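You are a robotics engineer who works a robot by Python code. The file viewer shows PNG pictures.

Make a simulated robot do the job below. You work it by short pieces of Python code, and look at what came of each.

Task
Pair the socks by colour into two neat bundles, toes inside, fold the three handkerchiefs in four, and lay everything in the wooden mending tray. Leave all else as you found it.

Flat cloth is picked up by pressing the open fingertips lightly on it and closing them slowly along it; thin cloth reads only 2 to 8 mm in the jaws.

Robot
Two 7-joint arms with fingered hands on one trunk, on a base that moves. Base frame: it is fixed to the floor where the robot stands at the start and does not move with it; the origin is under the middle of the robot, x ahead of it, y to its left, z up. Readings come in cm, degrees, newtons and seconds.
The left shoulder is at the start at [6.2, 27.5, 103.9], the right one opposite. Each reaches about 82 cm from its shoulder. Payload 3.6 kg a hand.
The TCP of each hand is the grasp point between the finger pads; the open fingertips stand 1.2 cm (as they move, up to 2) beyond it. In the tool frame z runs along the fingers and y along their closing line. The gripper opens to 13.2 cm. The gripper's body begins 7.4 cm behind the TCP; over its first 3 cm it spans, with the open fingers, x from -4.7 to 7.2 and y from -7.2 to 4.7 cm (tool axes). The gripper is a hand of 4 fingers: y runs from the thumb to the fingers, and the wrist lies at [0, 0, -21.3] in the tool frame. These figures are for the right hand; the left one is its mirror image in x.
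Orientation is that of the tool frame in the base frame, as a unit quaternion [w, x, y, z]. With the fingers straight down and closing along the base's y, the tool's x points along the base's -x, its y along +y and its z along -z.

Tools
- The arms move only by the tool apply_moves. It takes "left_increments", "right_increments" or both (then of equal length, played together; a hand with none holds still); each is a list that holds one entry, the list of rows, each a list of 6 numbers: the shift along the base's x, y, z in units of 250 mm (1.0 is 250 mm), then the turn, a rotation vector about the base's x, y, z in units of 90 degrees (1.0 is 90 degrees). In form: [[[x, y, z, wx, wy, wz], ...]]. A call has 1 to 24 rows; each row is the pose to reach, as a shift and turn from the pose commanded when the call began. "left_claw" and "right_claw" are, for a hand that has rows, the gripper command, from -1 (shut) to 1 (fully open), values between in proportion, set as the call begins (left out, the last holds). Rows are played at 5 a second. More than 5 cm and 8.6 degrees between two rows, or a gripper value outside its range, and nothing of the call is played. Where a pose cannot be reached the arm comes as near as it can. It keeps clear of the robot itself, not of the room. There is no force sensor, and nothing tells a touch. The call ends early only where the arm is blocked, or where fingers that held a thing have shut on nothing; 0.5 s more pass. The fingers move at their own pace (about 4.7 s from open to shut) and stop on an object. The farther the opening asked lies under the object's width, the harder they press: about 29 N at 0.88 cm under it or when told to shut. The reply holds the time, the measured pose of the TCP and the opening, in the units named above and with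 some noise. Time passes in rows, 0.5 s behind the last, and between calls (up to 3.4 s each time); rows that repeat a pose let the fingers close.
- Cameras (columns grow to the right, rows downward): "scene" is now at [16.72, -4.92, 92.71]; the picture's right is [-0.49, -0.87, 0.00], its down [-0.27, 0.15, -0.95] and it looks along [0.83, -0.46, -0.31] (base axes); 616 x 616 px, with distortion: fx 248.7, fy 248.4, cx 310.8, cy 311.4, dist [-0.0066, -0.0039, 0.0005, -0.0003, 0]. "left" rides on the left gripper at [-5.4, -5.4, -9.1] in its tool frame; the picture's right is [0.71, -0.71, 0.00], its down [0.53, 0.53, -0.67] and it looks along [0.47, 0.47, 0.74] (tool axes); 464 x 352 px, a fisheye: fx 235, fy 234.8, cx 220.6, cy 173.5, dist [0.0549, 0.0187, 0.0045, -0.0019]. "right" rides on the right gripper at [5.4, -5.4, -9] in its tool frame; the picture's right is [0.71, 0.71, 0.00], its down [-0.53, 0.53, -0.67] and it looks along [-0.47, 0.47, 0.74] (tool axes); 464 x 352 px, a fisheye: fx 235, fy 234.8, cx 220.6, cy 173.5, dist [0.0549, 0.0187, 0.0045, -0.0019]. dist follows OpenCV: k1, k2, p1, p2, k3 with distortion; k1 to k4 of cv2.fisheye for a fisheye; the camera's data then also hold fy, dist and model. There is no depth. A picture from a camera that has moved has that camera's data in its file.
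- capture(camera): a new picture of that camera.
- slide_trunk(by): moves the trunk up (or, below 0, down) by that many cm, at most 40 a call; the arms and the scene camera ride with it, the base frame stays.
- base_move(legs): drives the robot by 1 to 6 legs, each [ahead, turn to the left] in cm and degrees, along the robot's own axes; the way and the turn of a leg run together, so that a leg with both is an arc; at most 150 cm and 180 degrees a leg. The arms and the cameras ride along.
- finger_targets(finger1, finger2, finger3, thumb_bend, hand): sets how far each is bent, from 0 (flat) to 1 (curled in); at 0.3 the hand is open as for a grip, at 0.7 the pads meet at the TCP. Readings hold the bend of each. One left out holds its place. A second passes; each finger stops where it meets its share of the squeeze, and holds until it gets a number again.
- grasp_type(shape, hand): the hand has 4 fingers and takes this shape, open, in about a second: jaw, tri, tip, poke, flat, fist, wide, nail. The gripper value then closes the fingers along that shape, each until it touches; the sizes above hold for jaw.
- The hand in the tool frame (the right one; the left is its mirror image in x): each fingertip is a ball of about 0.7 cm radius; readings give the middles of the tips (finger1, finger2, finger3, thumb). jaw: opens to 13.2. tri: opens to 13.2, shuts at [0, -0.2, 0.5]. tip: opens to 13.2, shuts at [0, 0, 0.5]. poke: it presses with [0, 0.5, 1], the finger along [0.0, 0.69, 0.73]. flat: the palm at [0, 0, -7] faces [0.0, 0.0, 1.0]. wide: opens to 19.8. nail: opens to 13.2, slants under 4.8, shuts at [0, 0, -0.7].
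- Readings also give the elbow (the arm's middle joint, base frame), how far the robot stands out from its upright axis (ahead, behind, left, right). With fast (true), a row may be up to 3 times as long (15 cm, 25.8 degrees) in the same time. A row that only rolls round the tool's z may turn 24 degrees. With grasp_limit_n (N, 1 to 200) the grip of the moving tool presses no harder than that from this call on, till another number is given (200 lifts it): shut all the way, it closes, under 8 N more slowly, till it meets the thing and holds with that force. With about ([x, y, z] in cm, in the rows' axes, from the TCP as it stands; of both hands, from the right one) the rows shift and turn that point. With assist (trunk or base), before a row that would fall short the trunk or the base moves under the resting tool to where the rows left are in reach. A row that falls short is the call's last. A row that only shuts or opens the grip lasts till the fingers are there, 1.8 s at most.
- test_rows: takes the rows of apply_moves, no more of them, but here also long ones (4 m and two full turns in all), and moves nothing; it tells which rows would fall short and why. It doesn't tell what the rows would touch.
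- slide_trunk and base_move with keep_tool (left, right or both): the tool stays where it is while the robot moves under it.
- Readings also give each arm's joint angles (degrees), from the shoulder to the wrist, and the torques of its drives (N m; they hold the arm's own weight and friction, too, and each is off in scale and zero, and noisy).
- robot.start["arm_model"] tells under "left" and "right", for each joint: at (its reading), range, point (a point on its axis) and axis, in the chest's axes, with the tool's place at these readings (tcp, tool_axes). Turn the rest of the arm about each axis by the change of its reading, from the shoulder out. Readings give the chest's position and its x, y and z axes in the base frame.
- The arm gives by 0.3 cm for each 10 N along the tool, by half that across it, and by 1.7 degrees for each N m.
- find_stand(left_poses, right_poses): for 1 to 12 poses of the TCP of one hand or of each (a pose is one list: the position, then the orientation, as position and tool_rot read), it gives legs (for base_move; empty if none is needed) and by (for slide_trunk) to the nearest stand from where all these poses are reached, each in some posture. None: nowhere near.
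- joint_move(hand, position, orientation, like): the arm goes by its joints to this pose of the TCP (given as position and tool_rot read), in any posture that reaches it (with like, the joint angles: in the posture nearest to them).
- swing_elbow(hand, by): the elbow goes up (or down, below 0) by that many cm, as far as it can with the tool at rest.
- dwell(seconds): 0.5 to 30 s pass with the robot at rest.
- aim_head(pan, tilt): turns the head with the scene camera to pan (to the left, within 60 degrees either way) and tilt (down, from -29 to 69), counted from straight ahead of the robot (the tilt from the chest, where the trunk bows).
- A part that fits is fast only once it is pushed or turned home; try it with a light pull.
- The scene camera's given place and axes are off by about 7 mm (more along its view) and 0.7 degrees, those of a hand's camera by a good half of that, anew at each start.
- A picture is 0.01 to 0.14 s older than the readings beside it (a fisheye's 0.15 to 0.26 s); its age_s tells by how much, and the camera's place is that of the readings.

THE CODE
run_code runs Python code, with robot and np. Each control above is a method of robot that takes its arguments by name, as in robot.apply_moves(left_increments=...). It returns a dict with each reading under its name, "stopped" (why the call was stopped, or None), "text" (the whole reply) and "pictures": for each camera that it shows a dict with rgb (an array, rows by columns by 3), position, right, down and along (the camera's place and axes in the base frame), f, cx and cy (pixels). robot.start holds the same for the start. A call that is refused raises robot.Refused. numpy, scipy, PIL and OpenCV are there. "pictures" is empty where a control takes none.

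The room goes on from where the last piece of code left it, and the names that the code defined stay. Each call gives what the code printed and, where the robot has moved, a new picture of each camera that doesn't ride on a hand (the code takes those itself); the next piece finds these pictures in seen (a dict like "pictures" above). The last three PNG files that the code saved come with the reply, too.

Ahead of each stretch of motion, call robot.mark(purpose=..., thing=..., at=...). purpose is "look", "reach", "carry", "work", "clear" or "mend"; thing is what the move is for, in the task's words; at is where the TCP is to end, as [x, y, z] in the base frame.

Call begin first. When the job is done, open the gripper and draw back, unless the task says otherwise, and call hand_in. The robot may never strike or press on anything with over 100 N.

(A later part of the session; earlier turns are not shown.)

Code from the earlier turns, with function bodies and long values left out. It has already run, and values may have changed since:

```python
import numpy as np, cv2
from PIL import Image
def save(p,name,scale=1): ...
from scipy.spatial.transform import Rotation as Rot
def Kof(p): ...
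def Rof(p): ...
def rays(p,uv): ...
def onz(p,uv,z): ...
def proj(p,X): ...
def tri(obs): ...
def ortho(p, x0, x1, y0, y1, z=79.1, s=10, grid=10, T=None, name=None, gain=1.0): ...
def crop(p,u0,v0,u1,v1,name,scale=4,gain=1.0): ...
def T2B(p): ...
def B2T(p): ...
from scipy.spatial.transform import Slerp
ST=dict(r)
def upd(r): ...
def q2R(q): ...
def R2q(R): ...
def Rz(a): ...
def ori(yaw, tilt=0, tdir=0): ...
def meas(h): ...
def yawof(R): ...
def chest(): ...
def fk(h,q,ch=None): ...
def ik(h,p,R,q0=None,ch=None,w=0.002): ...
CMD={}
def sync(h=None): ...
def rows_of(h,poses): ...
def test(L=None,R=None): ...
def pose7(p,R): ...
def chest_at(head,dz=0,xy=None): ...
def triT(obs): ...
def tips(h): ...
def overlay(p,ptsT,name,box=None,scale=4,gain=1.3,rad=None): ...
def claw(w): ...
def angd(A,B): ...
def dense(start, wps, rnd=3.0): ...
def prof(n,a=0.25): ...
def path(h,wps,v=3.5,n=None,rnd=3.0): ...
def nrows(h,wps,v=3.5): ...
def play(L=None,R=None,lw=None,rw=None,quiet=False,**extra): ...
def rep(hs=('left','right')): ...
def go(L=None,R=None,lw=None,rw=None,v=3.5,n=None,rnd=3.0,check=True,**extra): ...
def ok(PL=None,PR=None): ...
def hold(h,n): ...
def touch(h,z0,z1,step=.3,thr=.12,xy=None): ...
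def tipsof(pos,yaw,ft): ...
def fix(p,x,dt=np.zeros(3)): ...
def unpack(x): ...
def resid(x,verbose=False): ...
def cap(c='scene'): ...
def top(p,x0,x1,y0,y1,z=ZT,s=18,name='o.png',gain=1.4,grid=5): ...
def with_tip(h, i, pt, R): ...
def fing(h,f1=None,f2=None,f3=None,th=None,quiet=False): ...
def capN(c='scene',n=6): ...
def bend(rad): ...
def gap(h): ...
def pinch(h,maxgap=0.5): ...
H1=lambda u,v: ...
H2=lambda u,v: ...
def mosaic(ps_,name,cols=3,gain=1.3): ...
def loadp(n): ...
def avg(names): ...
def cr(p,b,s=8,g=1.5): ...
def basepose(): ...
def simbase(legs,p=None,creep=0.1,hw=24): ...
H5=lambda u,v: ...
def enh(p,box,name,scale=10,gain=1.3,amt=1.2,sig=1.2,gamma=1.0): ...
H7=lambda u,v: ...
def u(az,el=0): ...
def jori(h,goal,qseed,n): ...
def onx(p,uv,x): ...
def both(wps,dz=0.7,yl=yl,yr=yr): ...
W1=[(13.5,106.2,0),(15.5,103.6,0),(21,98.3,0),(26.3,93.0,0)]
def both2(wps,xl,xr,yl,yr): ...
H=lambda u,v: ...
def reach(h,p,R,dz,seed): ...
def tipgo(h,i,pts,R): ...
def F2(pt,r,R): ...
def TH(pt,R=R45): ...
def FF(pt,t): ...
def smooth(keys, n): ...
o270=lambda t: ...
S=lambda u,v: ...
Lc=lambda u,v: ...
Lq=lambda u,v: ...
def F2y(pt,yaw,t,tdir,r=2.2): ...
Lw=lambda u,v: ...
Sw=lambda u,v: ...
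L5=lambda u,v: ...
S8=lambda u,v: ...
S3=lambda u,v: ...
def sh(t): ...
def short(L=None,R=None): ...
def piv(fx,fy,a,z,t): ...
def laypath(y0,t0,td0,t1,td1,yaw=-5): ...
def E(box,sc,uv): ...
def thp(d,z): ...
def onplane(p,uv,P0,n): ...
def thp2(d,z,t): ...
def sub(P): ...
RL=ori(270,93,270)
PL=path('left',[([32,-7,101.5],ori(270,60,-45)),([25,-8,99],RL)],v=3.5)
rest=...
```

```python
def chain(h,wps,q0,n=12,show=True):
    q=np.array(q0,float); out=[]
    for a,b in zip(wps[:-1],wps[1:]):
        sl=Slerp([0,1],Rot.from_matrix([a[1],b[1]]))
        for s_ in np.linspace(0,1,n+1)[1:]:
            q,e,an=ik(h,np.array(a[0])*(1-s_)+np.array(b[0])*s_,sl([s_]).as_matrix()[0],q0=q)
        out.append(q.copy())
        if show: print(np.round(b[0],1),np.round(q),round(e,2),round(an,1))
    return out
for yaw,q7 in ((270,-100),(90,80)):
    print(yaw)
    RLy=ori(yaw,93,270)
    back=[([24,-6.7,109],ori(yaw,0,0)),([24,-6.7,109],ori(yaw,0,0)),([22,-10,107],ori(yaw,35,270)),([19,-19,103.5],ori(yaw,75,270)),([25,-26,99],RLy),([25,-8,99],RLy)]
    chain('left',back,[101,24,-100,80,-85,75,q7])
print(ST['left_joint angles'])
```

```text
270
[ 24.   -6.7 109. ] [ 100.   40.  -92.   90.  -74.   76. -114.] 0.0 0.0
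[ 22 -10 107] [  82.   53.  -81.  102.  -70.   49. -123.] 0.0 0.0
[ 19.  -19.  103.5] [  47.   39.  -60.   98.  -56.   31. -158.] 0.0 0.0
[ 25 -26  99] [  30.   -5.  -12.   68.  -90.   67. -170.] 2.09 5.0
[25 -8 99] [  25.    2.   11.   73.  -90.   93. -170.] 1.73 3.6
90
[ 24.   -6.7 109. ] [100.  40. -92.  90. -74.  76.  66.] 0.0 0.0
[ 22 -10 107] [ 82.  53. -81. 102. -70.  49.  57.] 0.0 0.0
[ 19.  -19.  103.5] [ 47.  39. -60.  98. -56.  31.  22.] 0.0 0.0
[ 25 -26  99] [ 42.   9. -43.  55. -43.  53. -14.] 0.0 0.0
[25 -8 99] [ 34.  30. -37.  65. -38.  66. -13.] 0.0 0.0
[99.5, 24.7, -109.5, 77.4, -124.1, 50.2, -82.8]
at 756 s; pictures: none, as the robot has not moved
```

```python
RL=ori(90,93,270)
PL=jori('left',([25,-8,99],RL),[34,30,-37,65,-38,66,-13],32)
PL[-1]=(np.array([25,-8,99.]),RL)
print(np.round([p for p,_ in PL[::4]],1).tolist(), max(angd(PL[i][1],PL[i+1][1]) for i in range(31)), np.linalg.norm(PL[0][0]-CMD['left'][0]))
# keep the joint-space turn but take the tool on a straight line
p0=CMD['left'][0]; PL=[(p0+(np.array([25,-8,99.])-p0)*s_,R_) for s_,(_,R_) in zip(prof(32),PL)]
rest=[([25,-26,99],RL),([19,-19,103.5],ori(90,75,270)),([22,-10,107],ori(90,35,270)),([24,-6.7,109],ori(90,0,0)),([16,-6.7,108],ori(90,0,0)),([13.5,-6.7,106],ori(90,0,0)),([26,-6.7,92.8],ori(90,0,0)),([20,-6.7,87.3],ori(90,32,0)),([16,-6.7,82.8],ori(90,45,0))]
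print(short(L=PL[1::3]+rest))
PR=path('right',[([29,-63,112],ori(140,0,0)),([26,-48,119],ori(110,5,0)),([25,-29,120],ori(90,10,0))],n=32)
print(ok(PL,PR))
```

```text
goal q [ 34.  30. -37.  65. -38.  66. -13.] 0.0 0.0
[[40.2, -10.9, 103.5], [37.6, -11.5, 100.1], [33.0, -12.9, 95.6], [28.1, -14.7, 93.0], [24.5, -16.1, 92.8], [22.8, -16.0, 94.5], [23.3, -13.6, 96.9], [24.4, -10.0, 98.5]] 8.587434017886594 0.5706493179401919
left hand would fall short: row 9, 10, 11, 12, 13, 14, 15, 16, 17, 18, 19 (row 9: joint 3, 5 at its end (1 is at the shoulder); short by 0.8 cm and 149.0 degrees; another
NOT PLAYED: ['left hand would fall short: row 19, 20, 21, 22, 23, 24 (row 19: joint 3, 5 at its end (1 is at the shoulder); short by 0.2 cm and 152.0 degrees; another posture of the arm reaches the last pose; with assist the robot looks for a place from which the rows are in reach)']
False
at 756 s; pictures: scene
```

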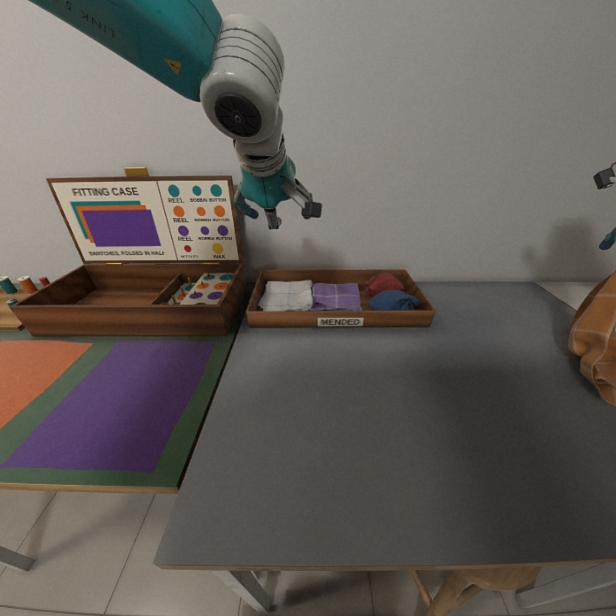

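```python
PL=jori('left',([25,-8,99],RL),[34,30,-37,65,-38,66,-13],34); PL[-1]=(np.array([25,-8,99.]),RL)
PL=[(p0+(np.array([25,-8,99.])-p0)*s_,R_) for s_,(_,R_) in zip(prof(34),PL)]
PR=path('right',[([29,-63,112],ori(140,0,0)),([26,-48,119],ori(110,5,0)),([25,-29,120],ori(90,10,0))],n=34)
print(ok(PL[:17],PR[:17]),short(R=sub(PR)))
if ok(PL[:17],PR[:17]):
    play(PL[:17],PR[:17],lw=4.0,quiet=True)
    if ok(PL[17:],PR[17:]): play(PL[17:],PR[17:])
s=capN('scene',4); r_=capN('right',4); l=capN('left',4)
Image.fromarray(np.clip(np.hstack([l['rgb'],r_['rgb']])*1.5,0,255).astype(np.uint8)).resize((1856,704),Image.LANCZOS).save('b.png')
enh(s,(300,60,500,400),'a.png',scale=4,gain=1.7)
```

```text
goal q [ 34.  30. -37.  65. -38.  66. -13.] 0.0 0.0
True ok
t=764.6 left p=[24.97 -8.   99.08] err=[-0.03 -0.    0.08] aerr=0.2 yaw=90 w=3.92 bend=[0.05, 0.58, 0.05, 0.58] tips=[-0.02, 2.72, 0.63],[-0.01, -2.66, 0.51]
     q=[43.5, 38.5, -61.5, 66.1, -11.1, 60.1, -26.3] tq=[11.1, 4.62, 4.9, 2.68, 0.41, 0.16, -0.02]
t=764.6 right p=[ 25.05 -29.02 120.15] err=[ 0.05 -0.02  0.15] aerr=0.5 yaw=90 w=0.0 bend=[0.28, 0.68, 0.19, 0.7] tips=[0.07, 0.78, 0.71],[0.0, -0.19, 0.6]
     q=[100.4, 46.0, -73.4, 94.1, -82.5, 91.2, 69.4] tq=[10.85, 4.11, 5.18, -1.06, -0.06, -0.05, 0.02]
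at 768 s; pictures: scene, b.png, a.png
```

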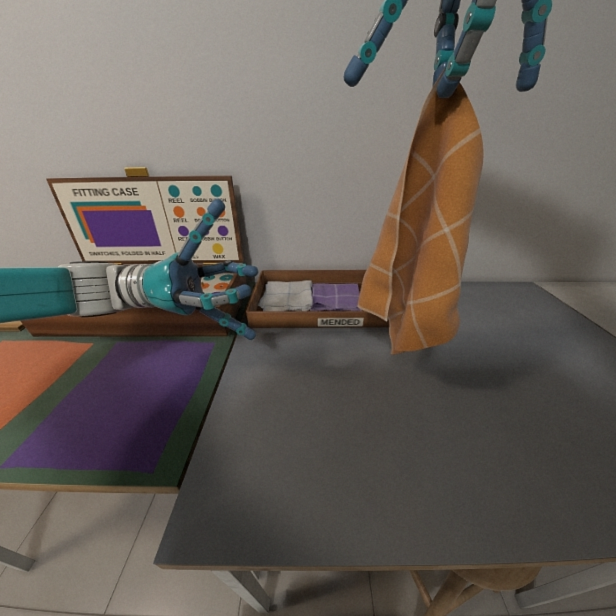

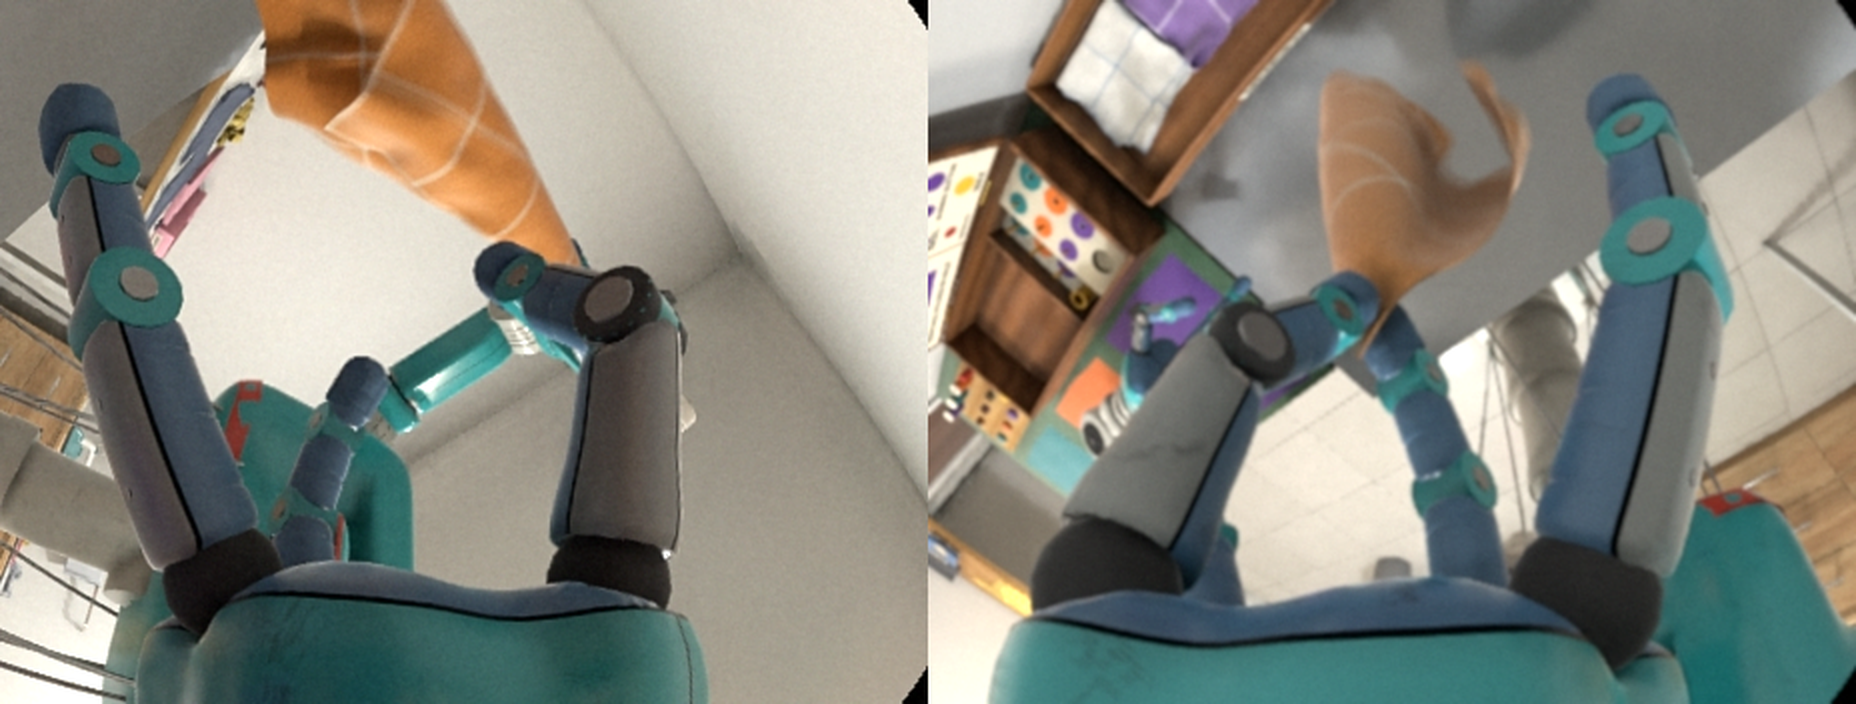

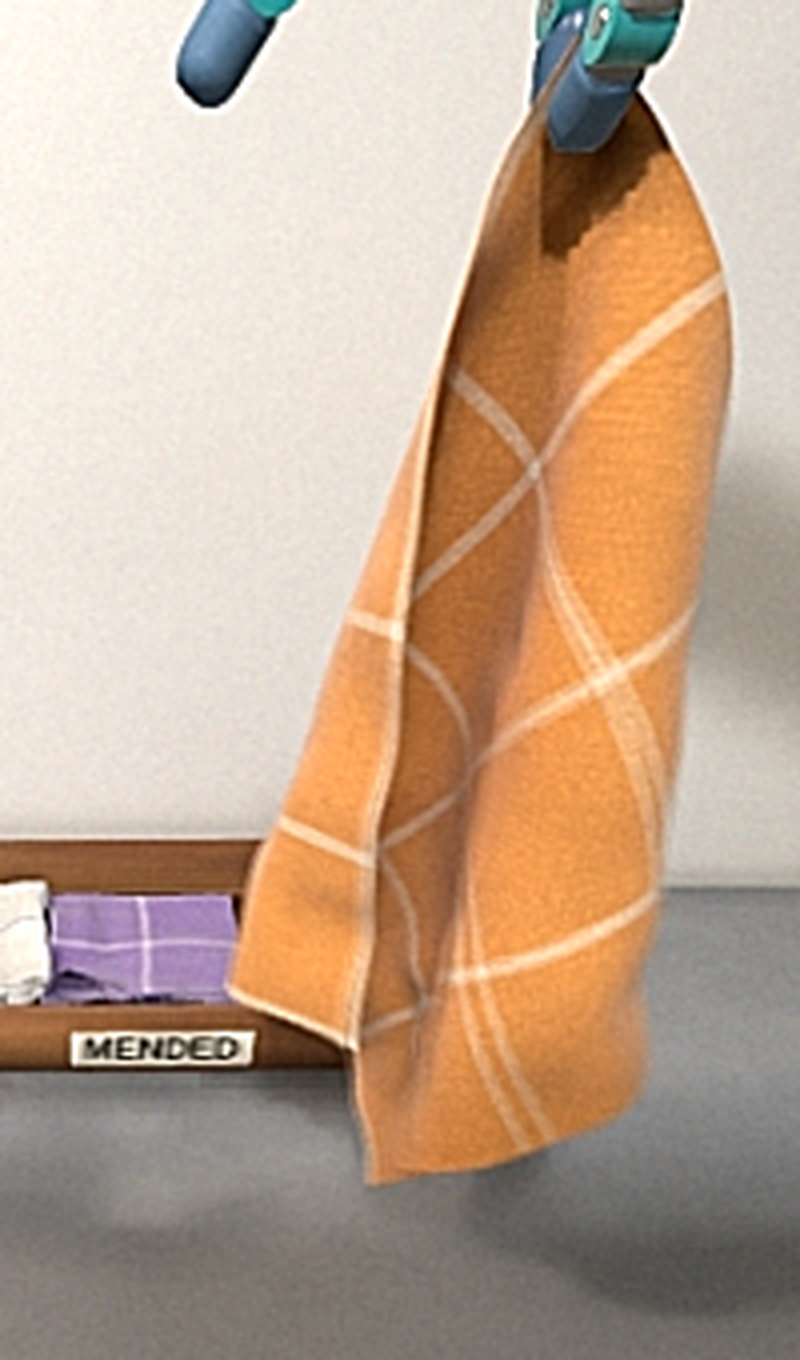

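```python
s=capN('scene',4); r_=capN('right',4); l=capN('left',4)
enh(l,(100,0,300,150),'b.png',scale=6,gain=1.4)
enh(r_,(170,0,330,180),'c.png',scale=6,gain=1.5)
enh(s,(340,180,500,380),'a.png',scale=6,gain=1.7)
```

```text
at 769 s; pictures: b.png, c.png, a.png
```

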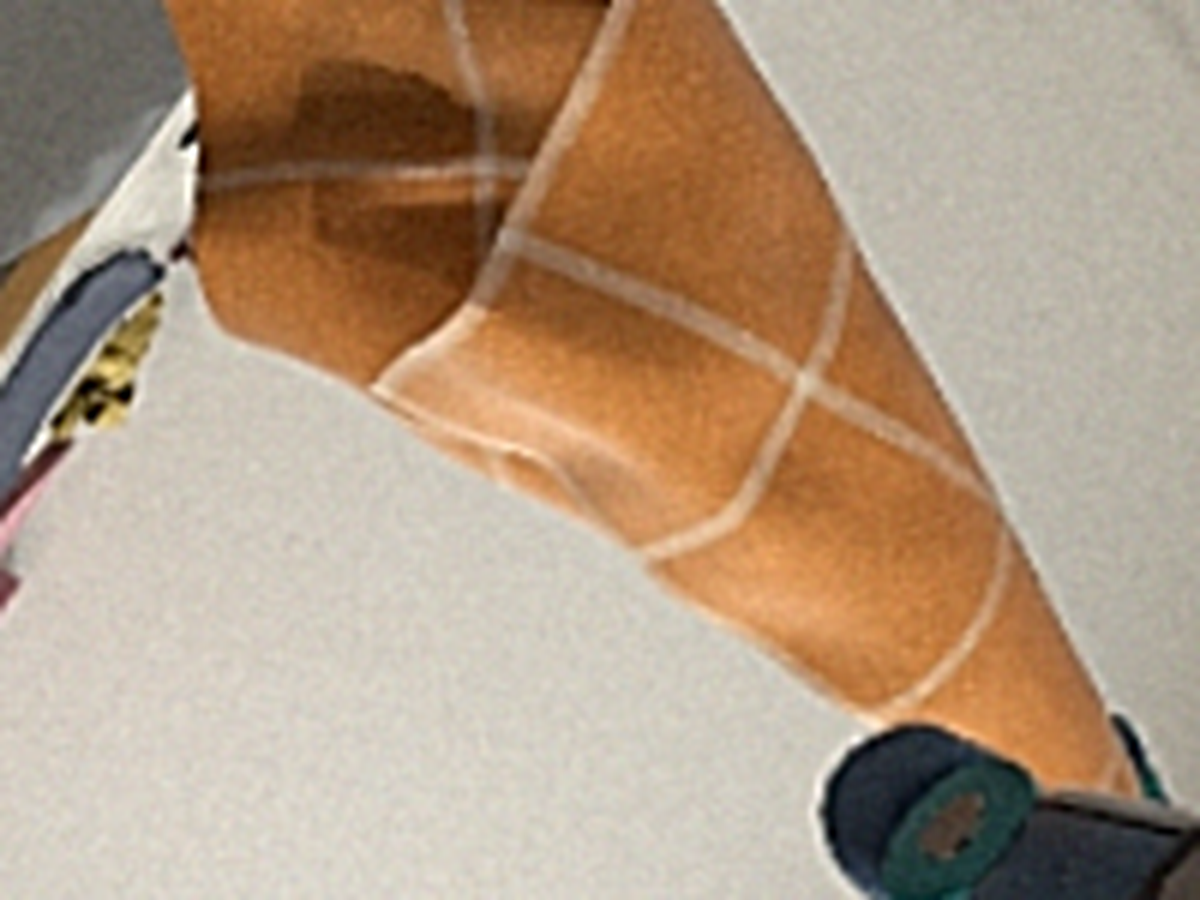

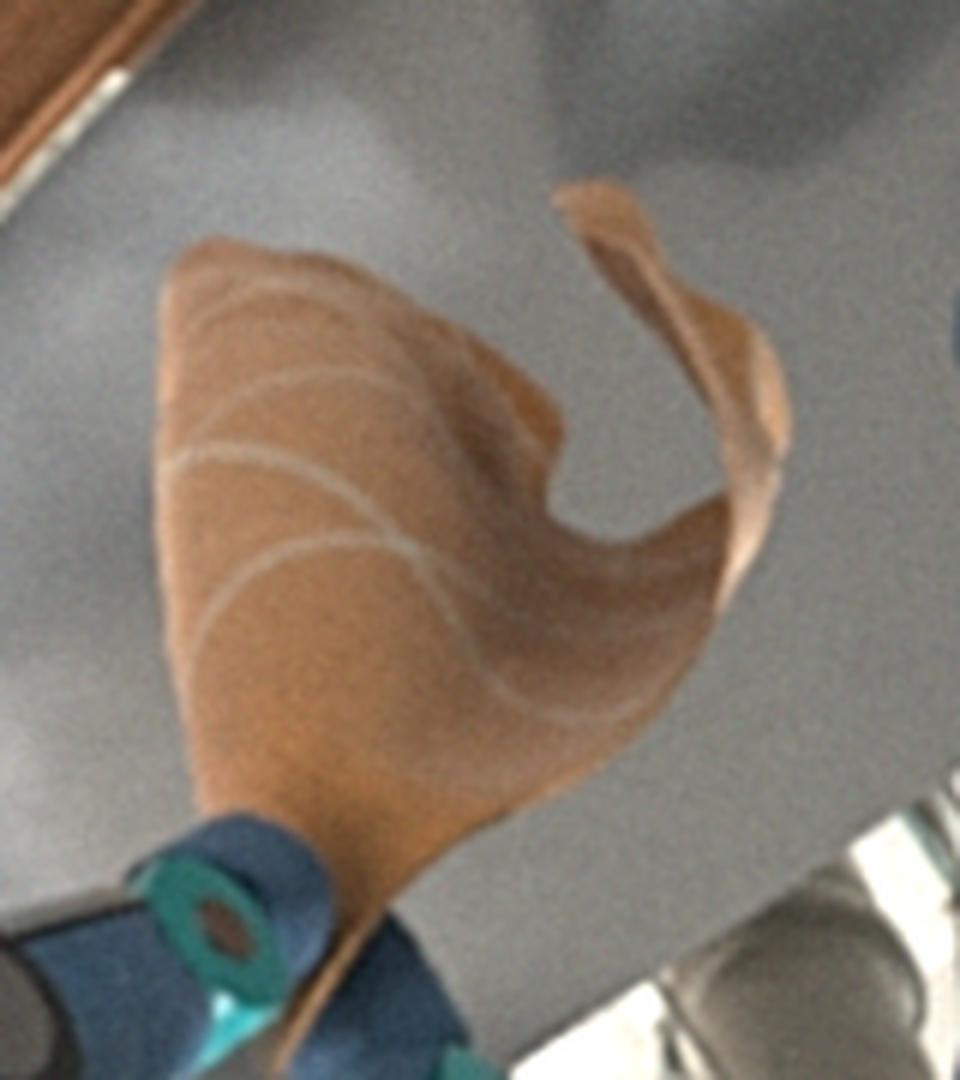

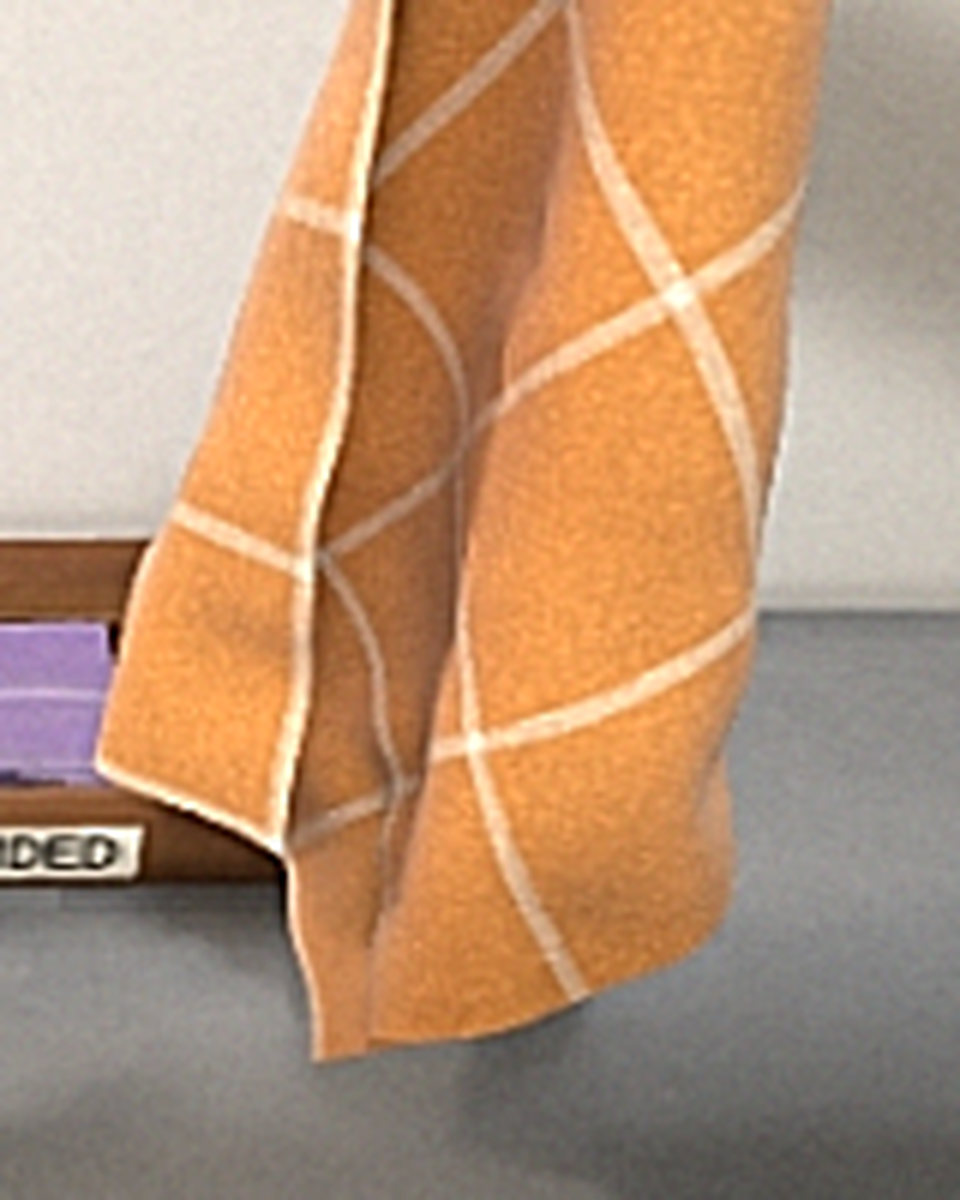

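```python
bS=(340,180); bL=(100,0)
Pc=triT([(s,E(bS,6,(284,853))),(l,E(bL,6,(372,388)))]); print('corner',Pc)
P1=triT([(s,E(bS,6,(310,577))),(l,E(bL,6,(645,556)))]); print('top edge stripe',P1)
print('top edge stripe2',triT([(s,E(bS,6,(356,228))),(l,E(bL,6,(878,718)))]))
print('lower edge stripe?',triT([(s,E(bS,6,(98,768))),(l,E(bL,6,(505,238)))]))
print('lower edge bend?',triT([(s,E(bS,6,(98,768))),(l,E(bL,6,(475,305)))]))
print('stripe silhouette',triT([(s,E(bS,6,(172,512))),(l,E(bL,6,(735,520)))]),triT([(s,E(bS,6,(172,512))),(l,E(bL,6,(808,378)))]))
print(B2T(l['position']))
```

```text
corner (array([ 20.96, -26.9 ,  94.99]), array([0.24, 0.24]))
top edge stripe (array([ 21.98, -26.64, 101.41]), array([0.12, 0.12]))
top edge stripe2 (array([ 22.82, -26.57, 107.98]), array([0.17, 0.17]))
lower edge stripe? (array([ 25.59, -23.57,  94.5 ]), array([0.04, 0.04]))
lower edge bend? (array([ 24.53, -23.35,  95.02]), array([0.12, 0.12]))
stripe silhouette (array([ 24.53, -24.35, 101.54]), array([0.26, 0.26])) (array([ 27.27, -25.  , 100.47]), array([0.09, 0.09]))
[31.11  1.06 92.85]
at 769 s; pictures: none, as the robot has not moved
```

```python
bR=(170,0); c0_=np.array([25,-29])
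pts_={'tipR':((555,200),95.3),'R2':((612,182),95),'R3':((665,275),94),'R4':((755,325),92),'R5':((790,420),95),'R6':((720,495),90),'mid':((620,542),88),'m2':((548,500),87),'m3':((560,420),88),'L1':((320,255),93),'L2':((210,238),95),'L3':((165,290),97),'edgeR':((715,410),102),'edgeR2':((735,560),108)}
for k,(uv,z) in pts_.items():
    X=B2T(onz(r_,[E(bR,6,uv)],z))[0]; print(k,np.round(X,1),np.round(X[:2]-c0_,1))
print(proj(r_,T2B(np.array([Pc[0],[25.6,-23.6,94.5]]))))
for yaw in (-5,-15,-25): print(yaw,short(R=[([25,-29,120],ori(45,10,0)),([24,-27,120],ori(yaw,10,0))]))
```

```text
tipR [ 27.1 -35.2  95.3] [ 2.1 -6.2]
R2 [ 26.5 -36.4  95. ] [ 1.5 -7.4]
R3 [ 24. -36.  94.] [-1. -7.]
R4 [ 21.3 -37.1  92. ] [-3.7 -8.1]
R5 [ 19.5 -36.2  95. ] [-5.5 -7.2]
R6 [ 17.8 -33.6  90. ] [-7.2 -4.6]
mid [ 18.  -30.3  88. ] [-7.  -1.3]
m2 [ 20.2 -29.4  87. ] [-4.8 -0.4]
m3 [ 22.  -31.3  88. ] [-3.  -2.3]
L1 [ 29.9 -30.   93. ] [ 4.9 -1. ]
L2 [ 31.9 -28.7  95. ] [6.9 0.3]
L3 [ 31.6 -27.4  97. ] [6.6 1.6]
edgeR [ 22.4 -34.8 102. ] [-2.6 -5.8]
edgeR2 [ 21.6 -33.5 108. ] [-3.4 -4.5]
[[246.72 100.87]
 [210.77  92.05]]
-5 ok
-15 ok
-25 ok
at 769 s; pictures: scene
```

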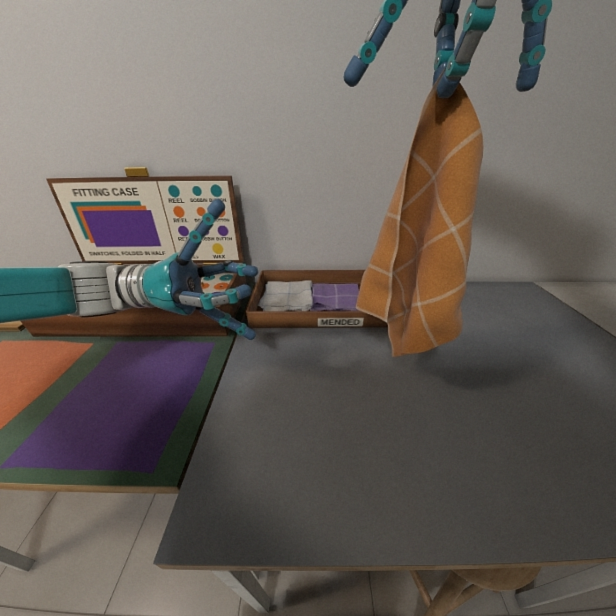

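```python
robot.mark(purpose='carry',thing='orange handkerchief',at=list(T2B([21,-28,120])))
PR=path('right',[([21,-28,120],ori(190,8,0))],n=20)
fut=[([23,-28,112],ori(240,0,0)),([24,-28,108.5],ori(270,0,0)),([13.5,-28,106],ori(270,0,0)),([26,-28,93],ori(270,0,0)),([20,-28,87.3],ori(270,28,0)),([16,-28,82.8],ori(270,37,0))]
print(short(R=PR[1::3]+[PR[-1],([22,-28,116],ori(215,4,0))]+fut[:1]))
chain('right',[CMD['right'],PR[-1]]+fut,ST['right_joint angles'])
if ok(None,PR): play(R=PR)
```

```text
ok
[ 21. -28. 120.] [ 98.  46. -68. 101. -82.  95. -23.] 0.0 0.0
[ 23 -28 112] [ 89.  41. -71.  93. -84.  93. -80.] 0.0 0.0
[ 24.  -28.  108.5] [  86.   39.  -72.   90.  -88.   90. -111.] 0.0 0.0
[ 13.5 -28.  106. ] [ 82.  44. -73. 116. -91.  88. -92.] 0.0 0.0
[ 26 -28  93] [  74.   30.  -80.   78.  -99.   77. -117.] 0.0 0.0
[ 20.  -28.   87.3] [  64.   34.  -91.  107. -146.   75.  -80.] 0.0 0.0
[ 16.  -28.   82.8] [  67.   27. -111.  109. -162.   76.  -57.] 0.0 0.0
t=773.7 right p=[ 21.04 -27.95 120.13] err=[0.04 0.05 0.13] aerr=0.5 yaw=-170 w=0.0 bend=[0.28, 0.68, 0.19, 0.7] tips=[-0.04, 0.68, 0.69],[-0.04, -0.18, 0.62]
     q=[97.3, 45.8, -67.3, 101.3, -82.2, 95.3, -23.1] tq=[10.52, 3.29, 5.26, -0.77, -0.08, -0.03, -0.03]
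at 774 s; pictures: scene
```

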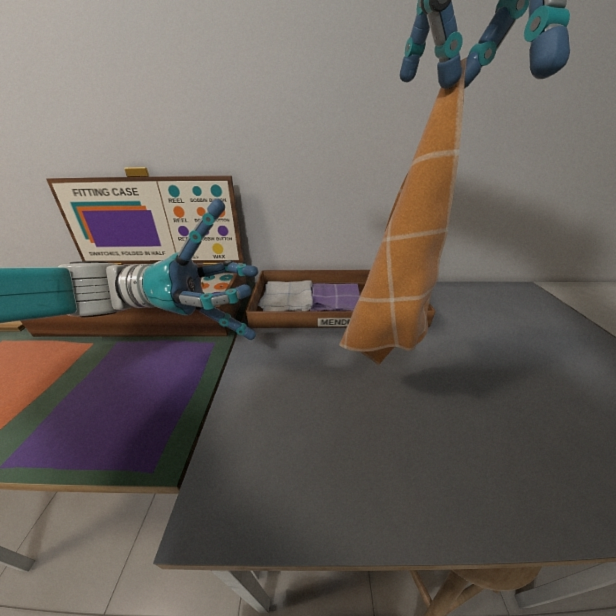

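```python
s=capN('scene',4); r_=capN('right',4); l=capN('left',4)
enh(l,(60,0,320,180),'b.png',scale=5,gain=1.4)
enh(r_,(170,0,330,180),'c.png',scale=5,gain=1.5)
enh(s,(330,180,520,400),'a.png',scale=5,gain=1.7)
```

```text
at 774 s; pictures: b.png, c.png, a.png
```

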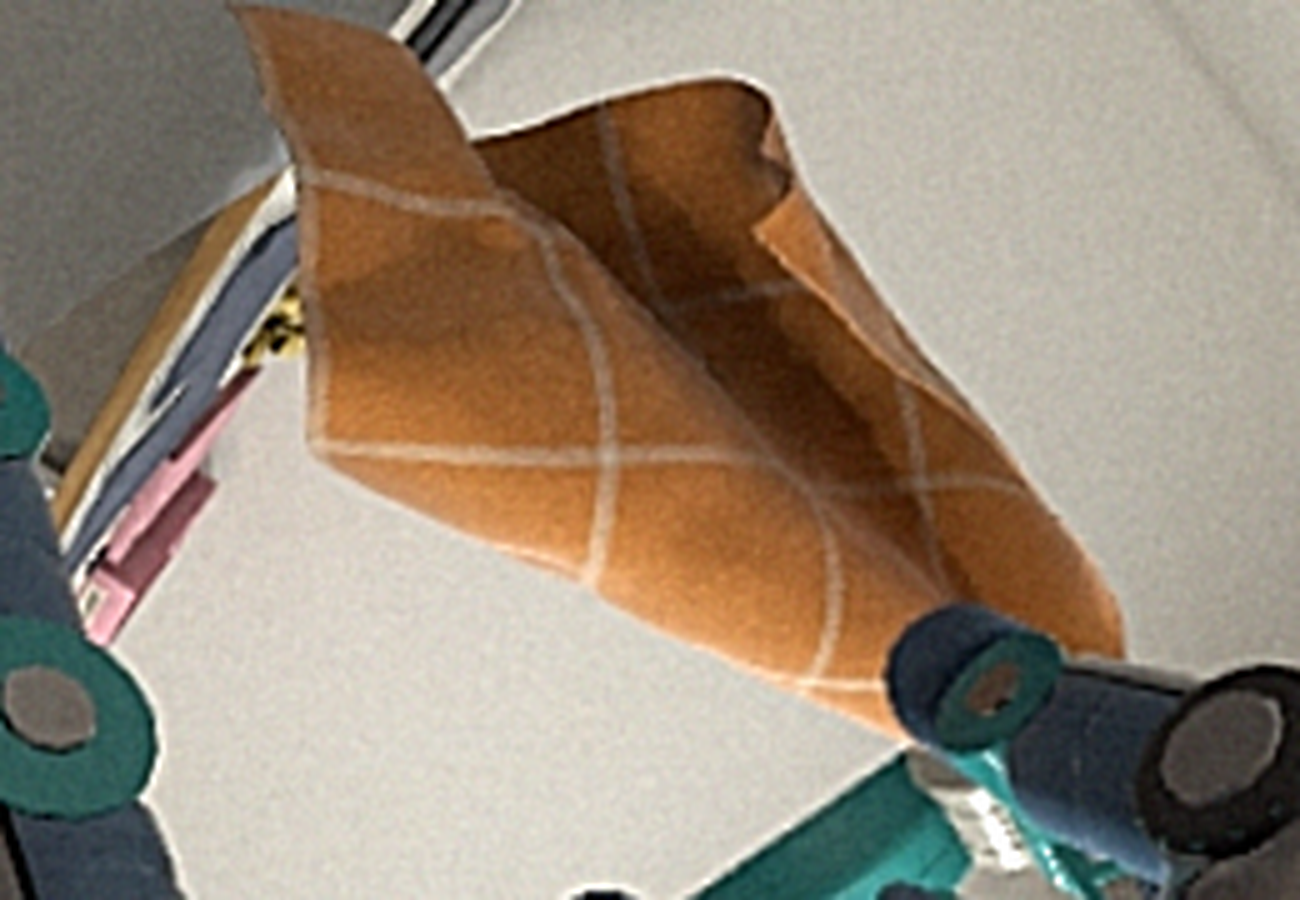

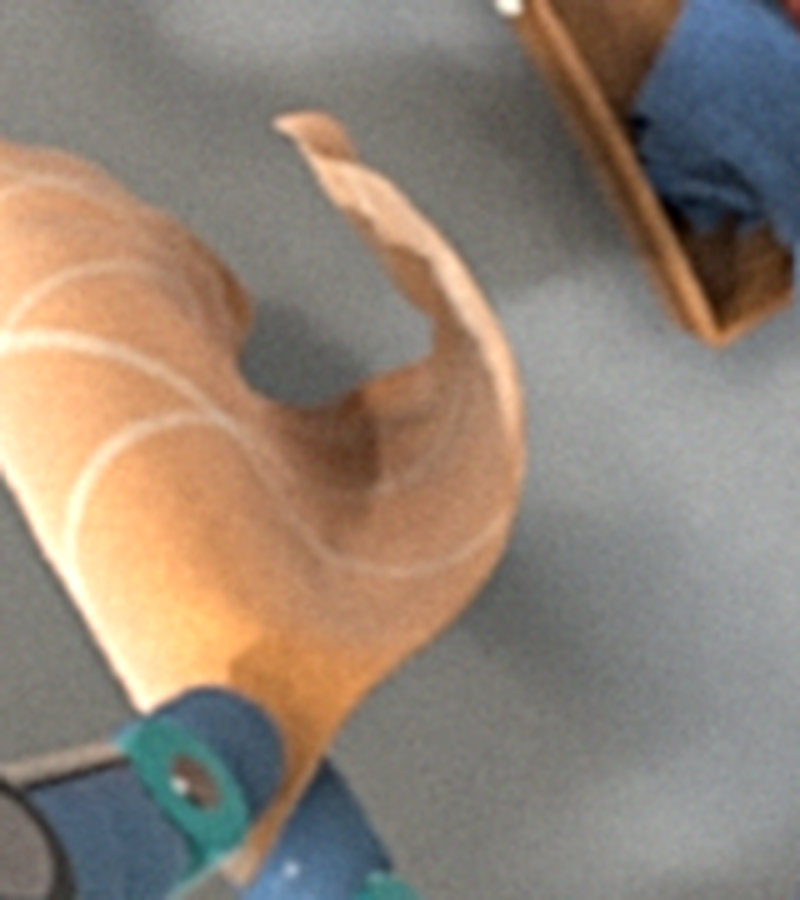

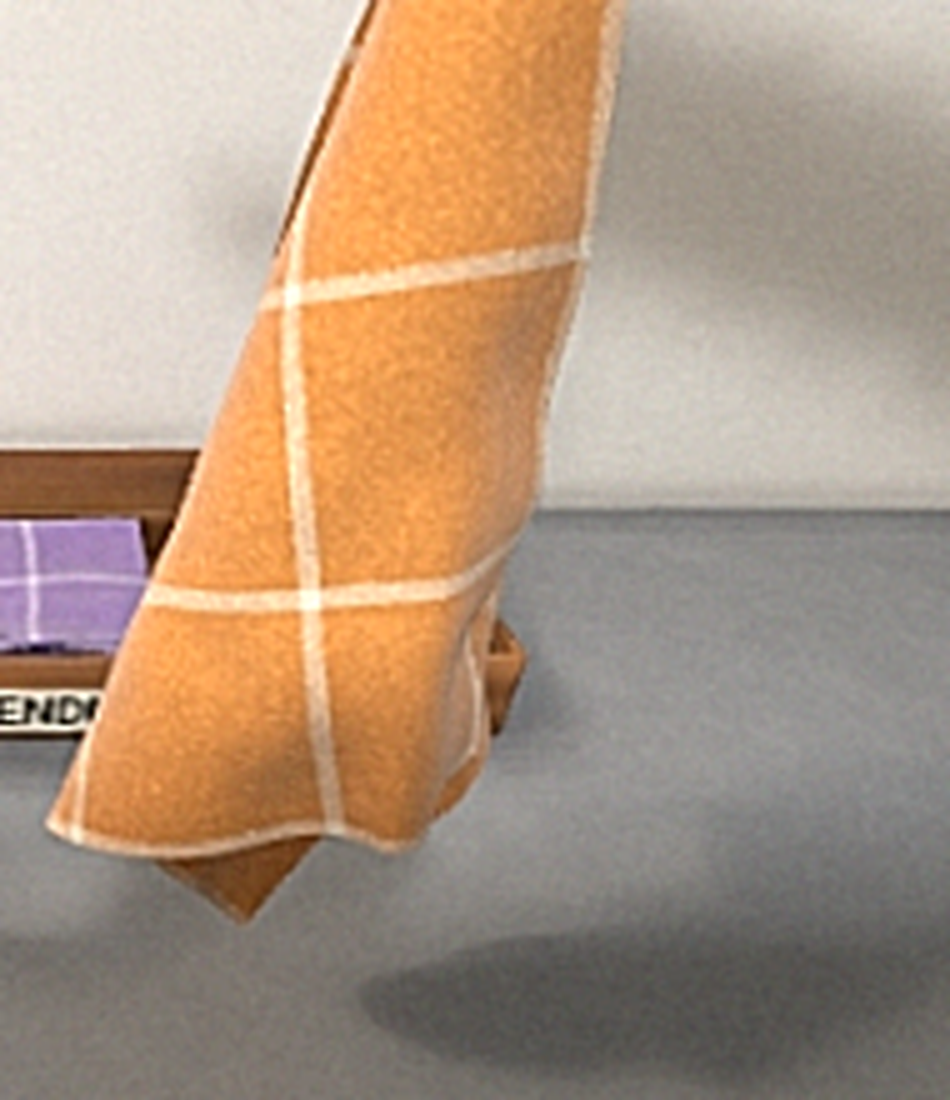

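```python
s=capN('scene',3); r_=capN('right',4); l=capN('left',4)
bL=(60,0); bR=(170,0)
Pc=triT([(r_,E(bR,5,(275,122))),(l,E(bL,5,(757,232)))]); print('corner',Pc)
print('lower edge pt',triT([(r_,E(bR,5,(340,122))),(l,E(bL,5,(795,185)))]))
print('bottom corner',triT([(s,E((330,180),5,(247,922))),(l,E(bL,5,(232,5)))]))
print('lobe',triT([(s,E((330,180),5,(80,838))),(l,E(bL,5,(315,450)))]))
enh(l,(190,0,270,100),'b.png',scale=11,gain=1.6)
enh(r_,(210,10,290,100),'c.png',scale=11,gain=1.3)
```

```text
corner (array([ 26.98, -25.34,  97.32]), array([0.29, 0.29]))
lower edge pt (array([ 28.27, -26.29,  97.35]), array([0.38, 0.38]))
bottom corner (array([ 22.58, -27.66,  85.2 ]), array([0.24, 0.24]))
lobe (array([ 18.26, -21.2 ,  93.07]), array([0.18, 0.18]))
at 774 s; pictures: b.png, c.png
```

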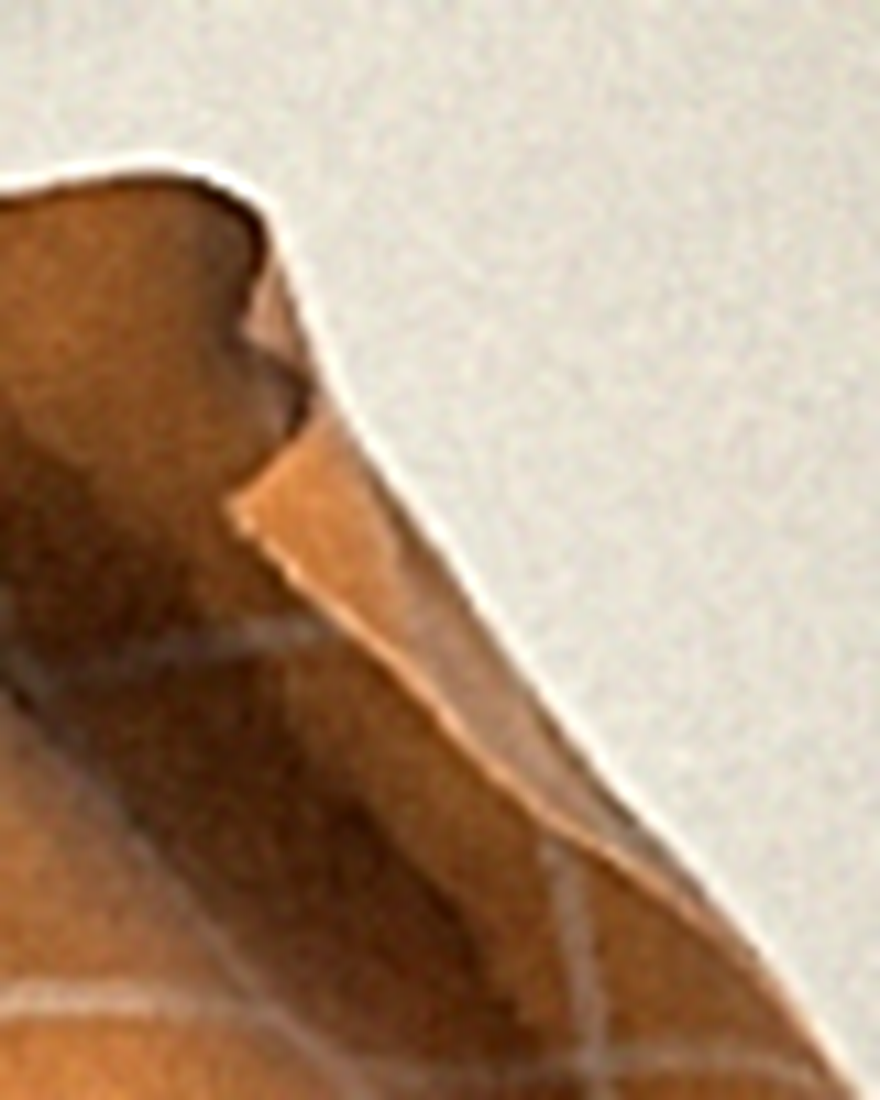

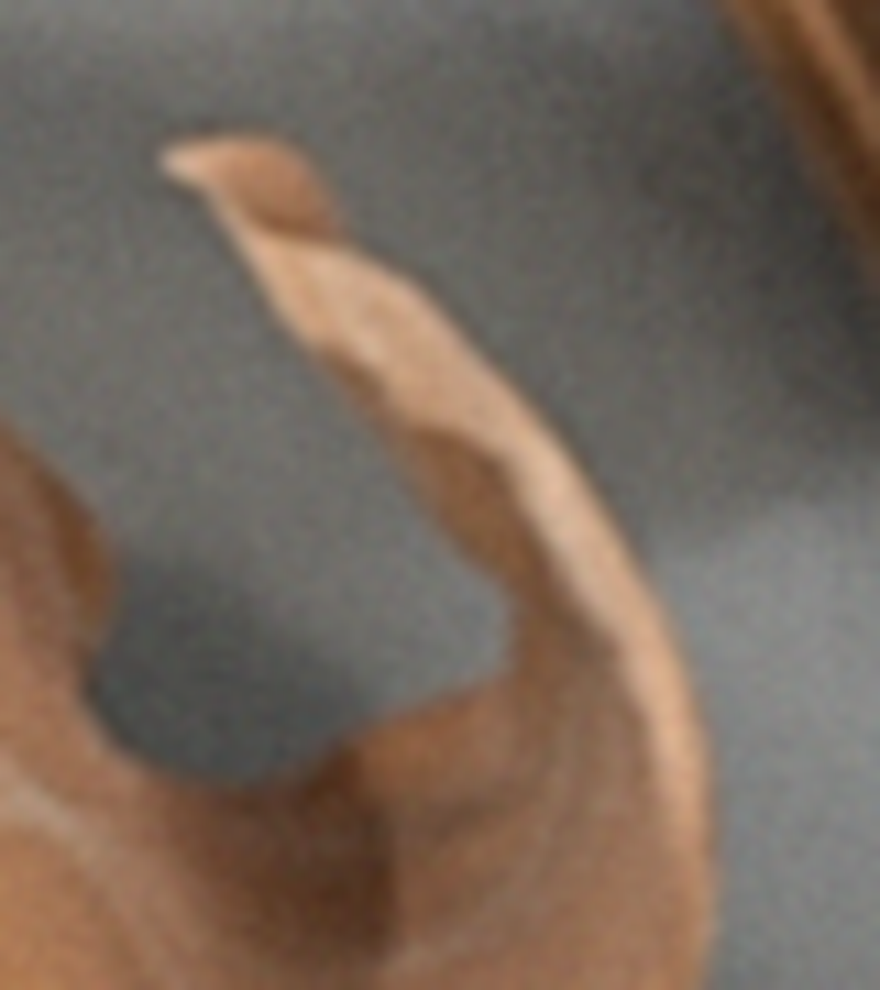

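```python
robot.mark(purpose='reach',thing='orange handkerchief',at=list(T2B([27.8,-26.4,99])))
go(L=[([27.5,-16,99],RL),([27.7,-21.5,99],RL)],v=3)
l2=capN('left',4); r_=capN('right',4)
enh(l2,(130,20,330,220),'b.png',scale=5,gain=1.6)
enh(r_,(170,0,330,180),'c.png',scale=5,gain=1.5)
```

```text
t=775.4 left p=[ 27.63 -21.56  98.98] err=[-0.07 -0.06 -0.02] aerr=0.1 yaw=90 w=3.92 bend=[0.05, 0.58, 0.05, 0.58] tips=[-0.02, 2.72, 0.63],[-0.01, -2.66, 0.51]
     q=[51.3, 18.6, -62.8, 50.3, -13.5, 54.6, -26.2] tq=[13.63, 2.68, 3.94, 3.45, 0.32, 0.05, 0.05]
at 775 s; pictures: scene, b.png, c.png
```

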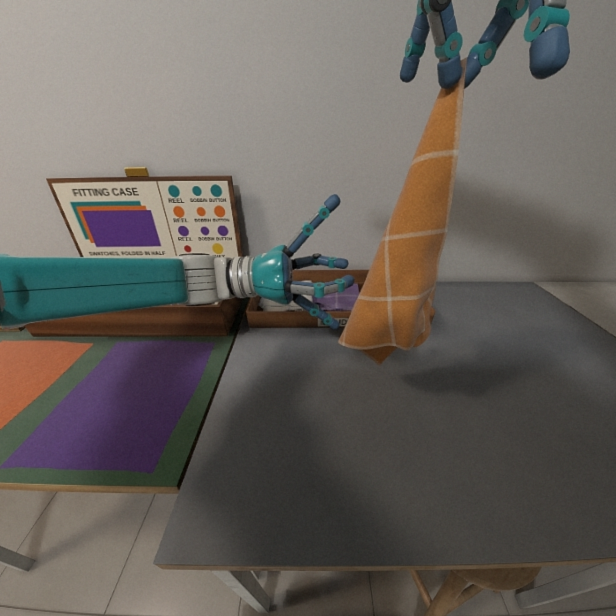

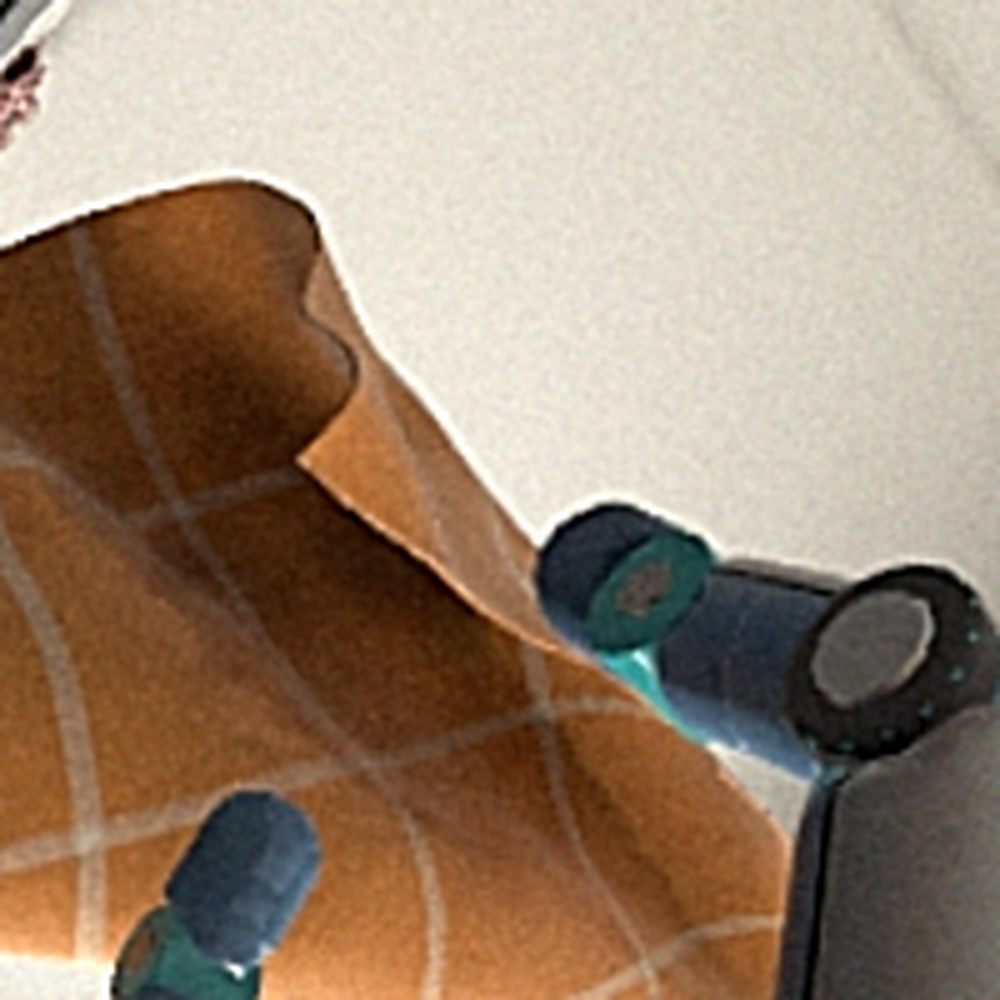

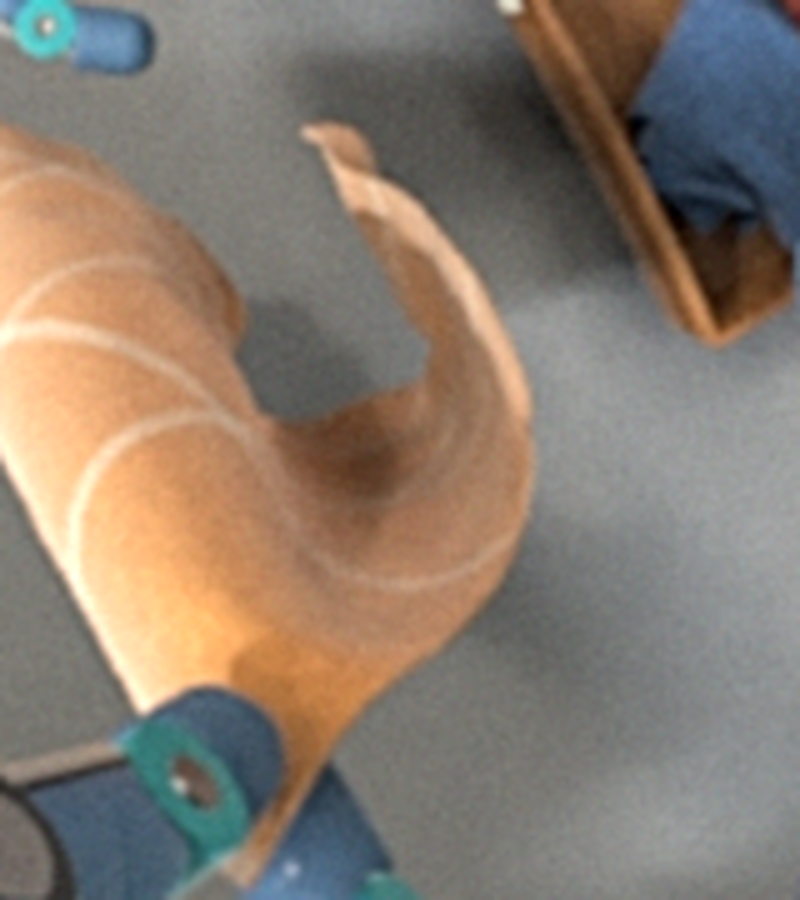

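```python
print(triT([(r_,E(bR,5,(302,131))),(l2,E((130,20),5,(297,460)))]))
l3=capN('left',4); r3=capN('right',4)
enh(l3,(130,20,330,220),'b.png',scale=5,gain=1.6)
enh(r3,(170,0,330,180),'c.png',scale=5,gain=1.5)
print(proj(r3,T2B(tips('left'))))
```

```text
(array([ 27.62, -25.99,  97.02]), array([0.13, 0.13]))
[[203.21  -1.06]
 [194.73  14.15]
 [208.95 -27.73]
 [231.29 -12.69]]
at 775 s; pictures: b.png, c.png
```

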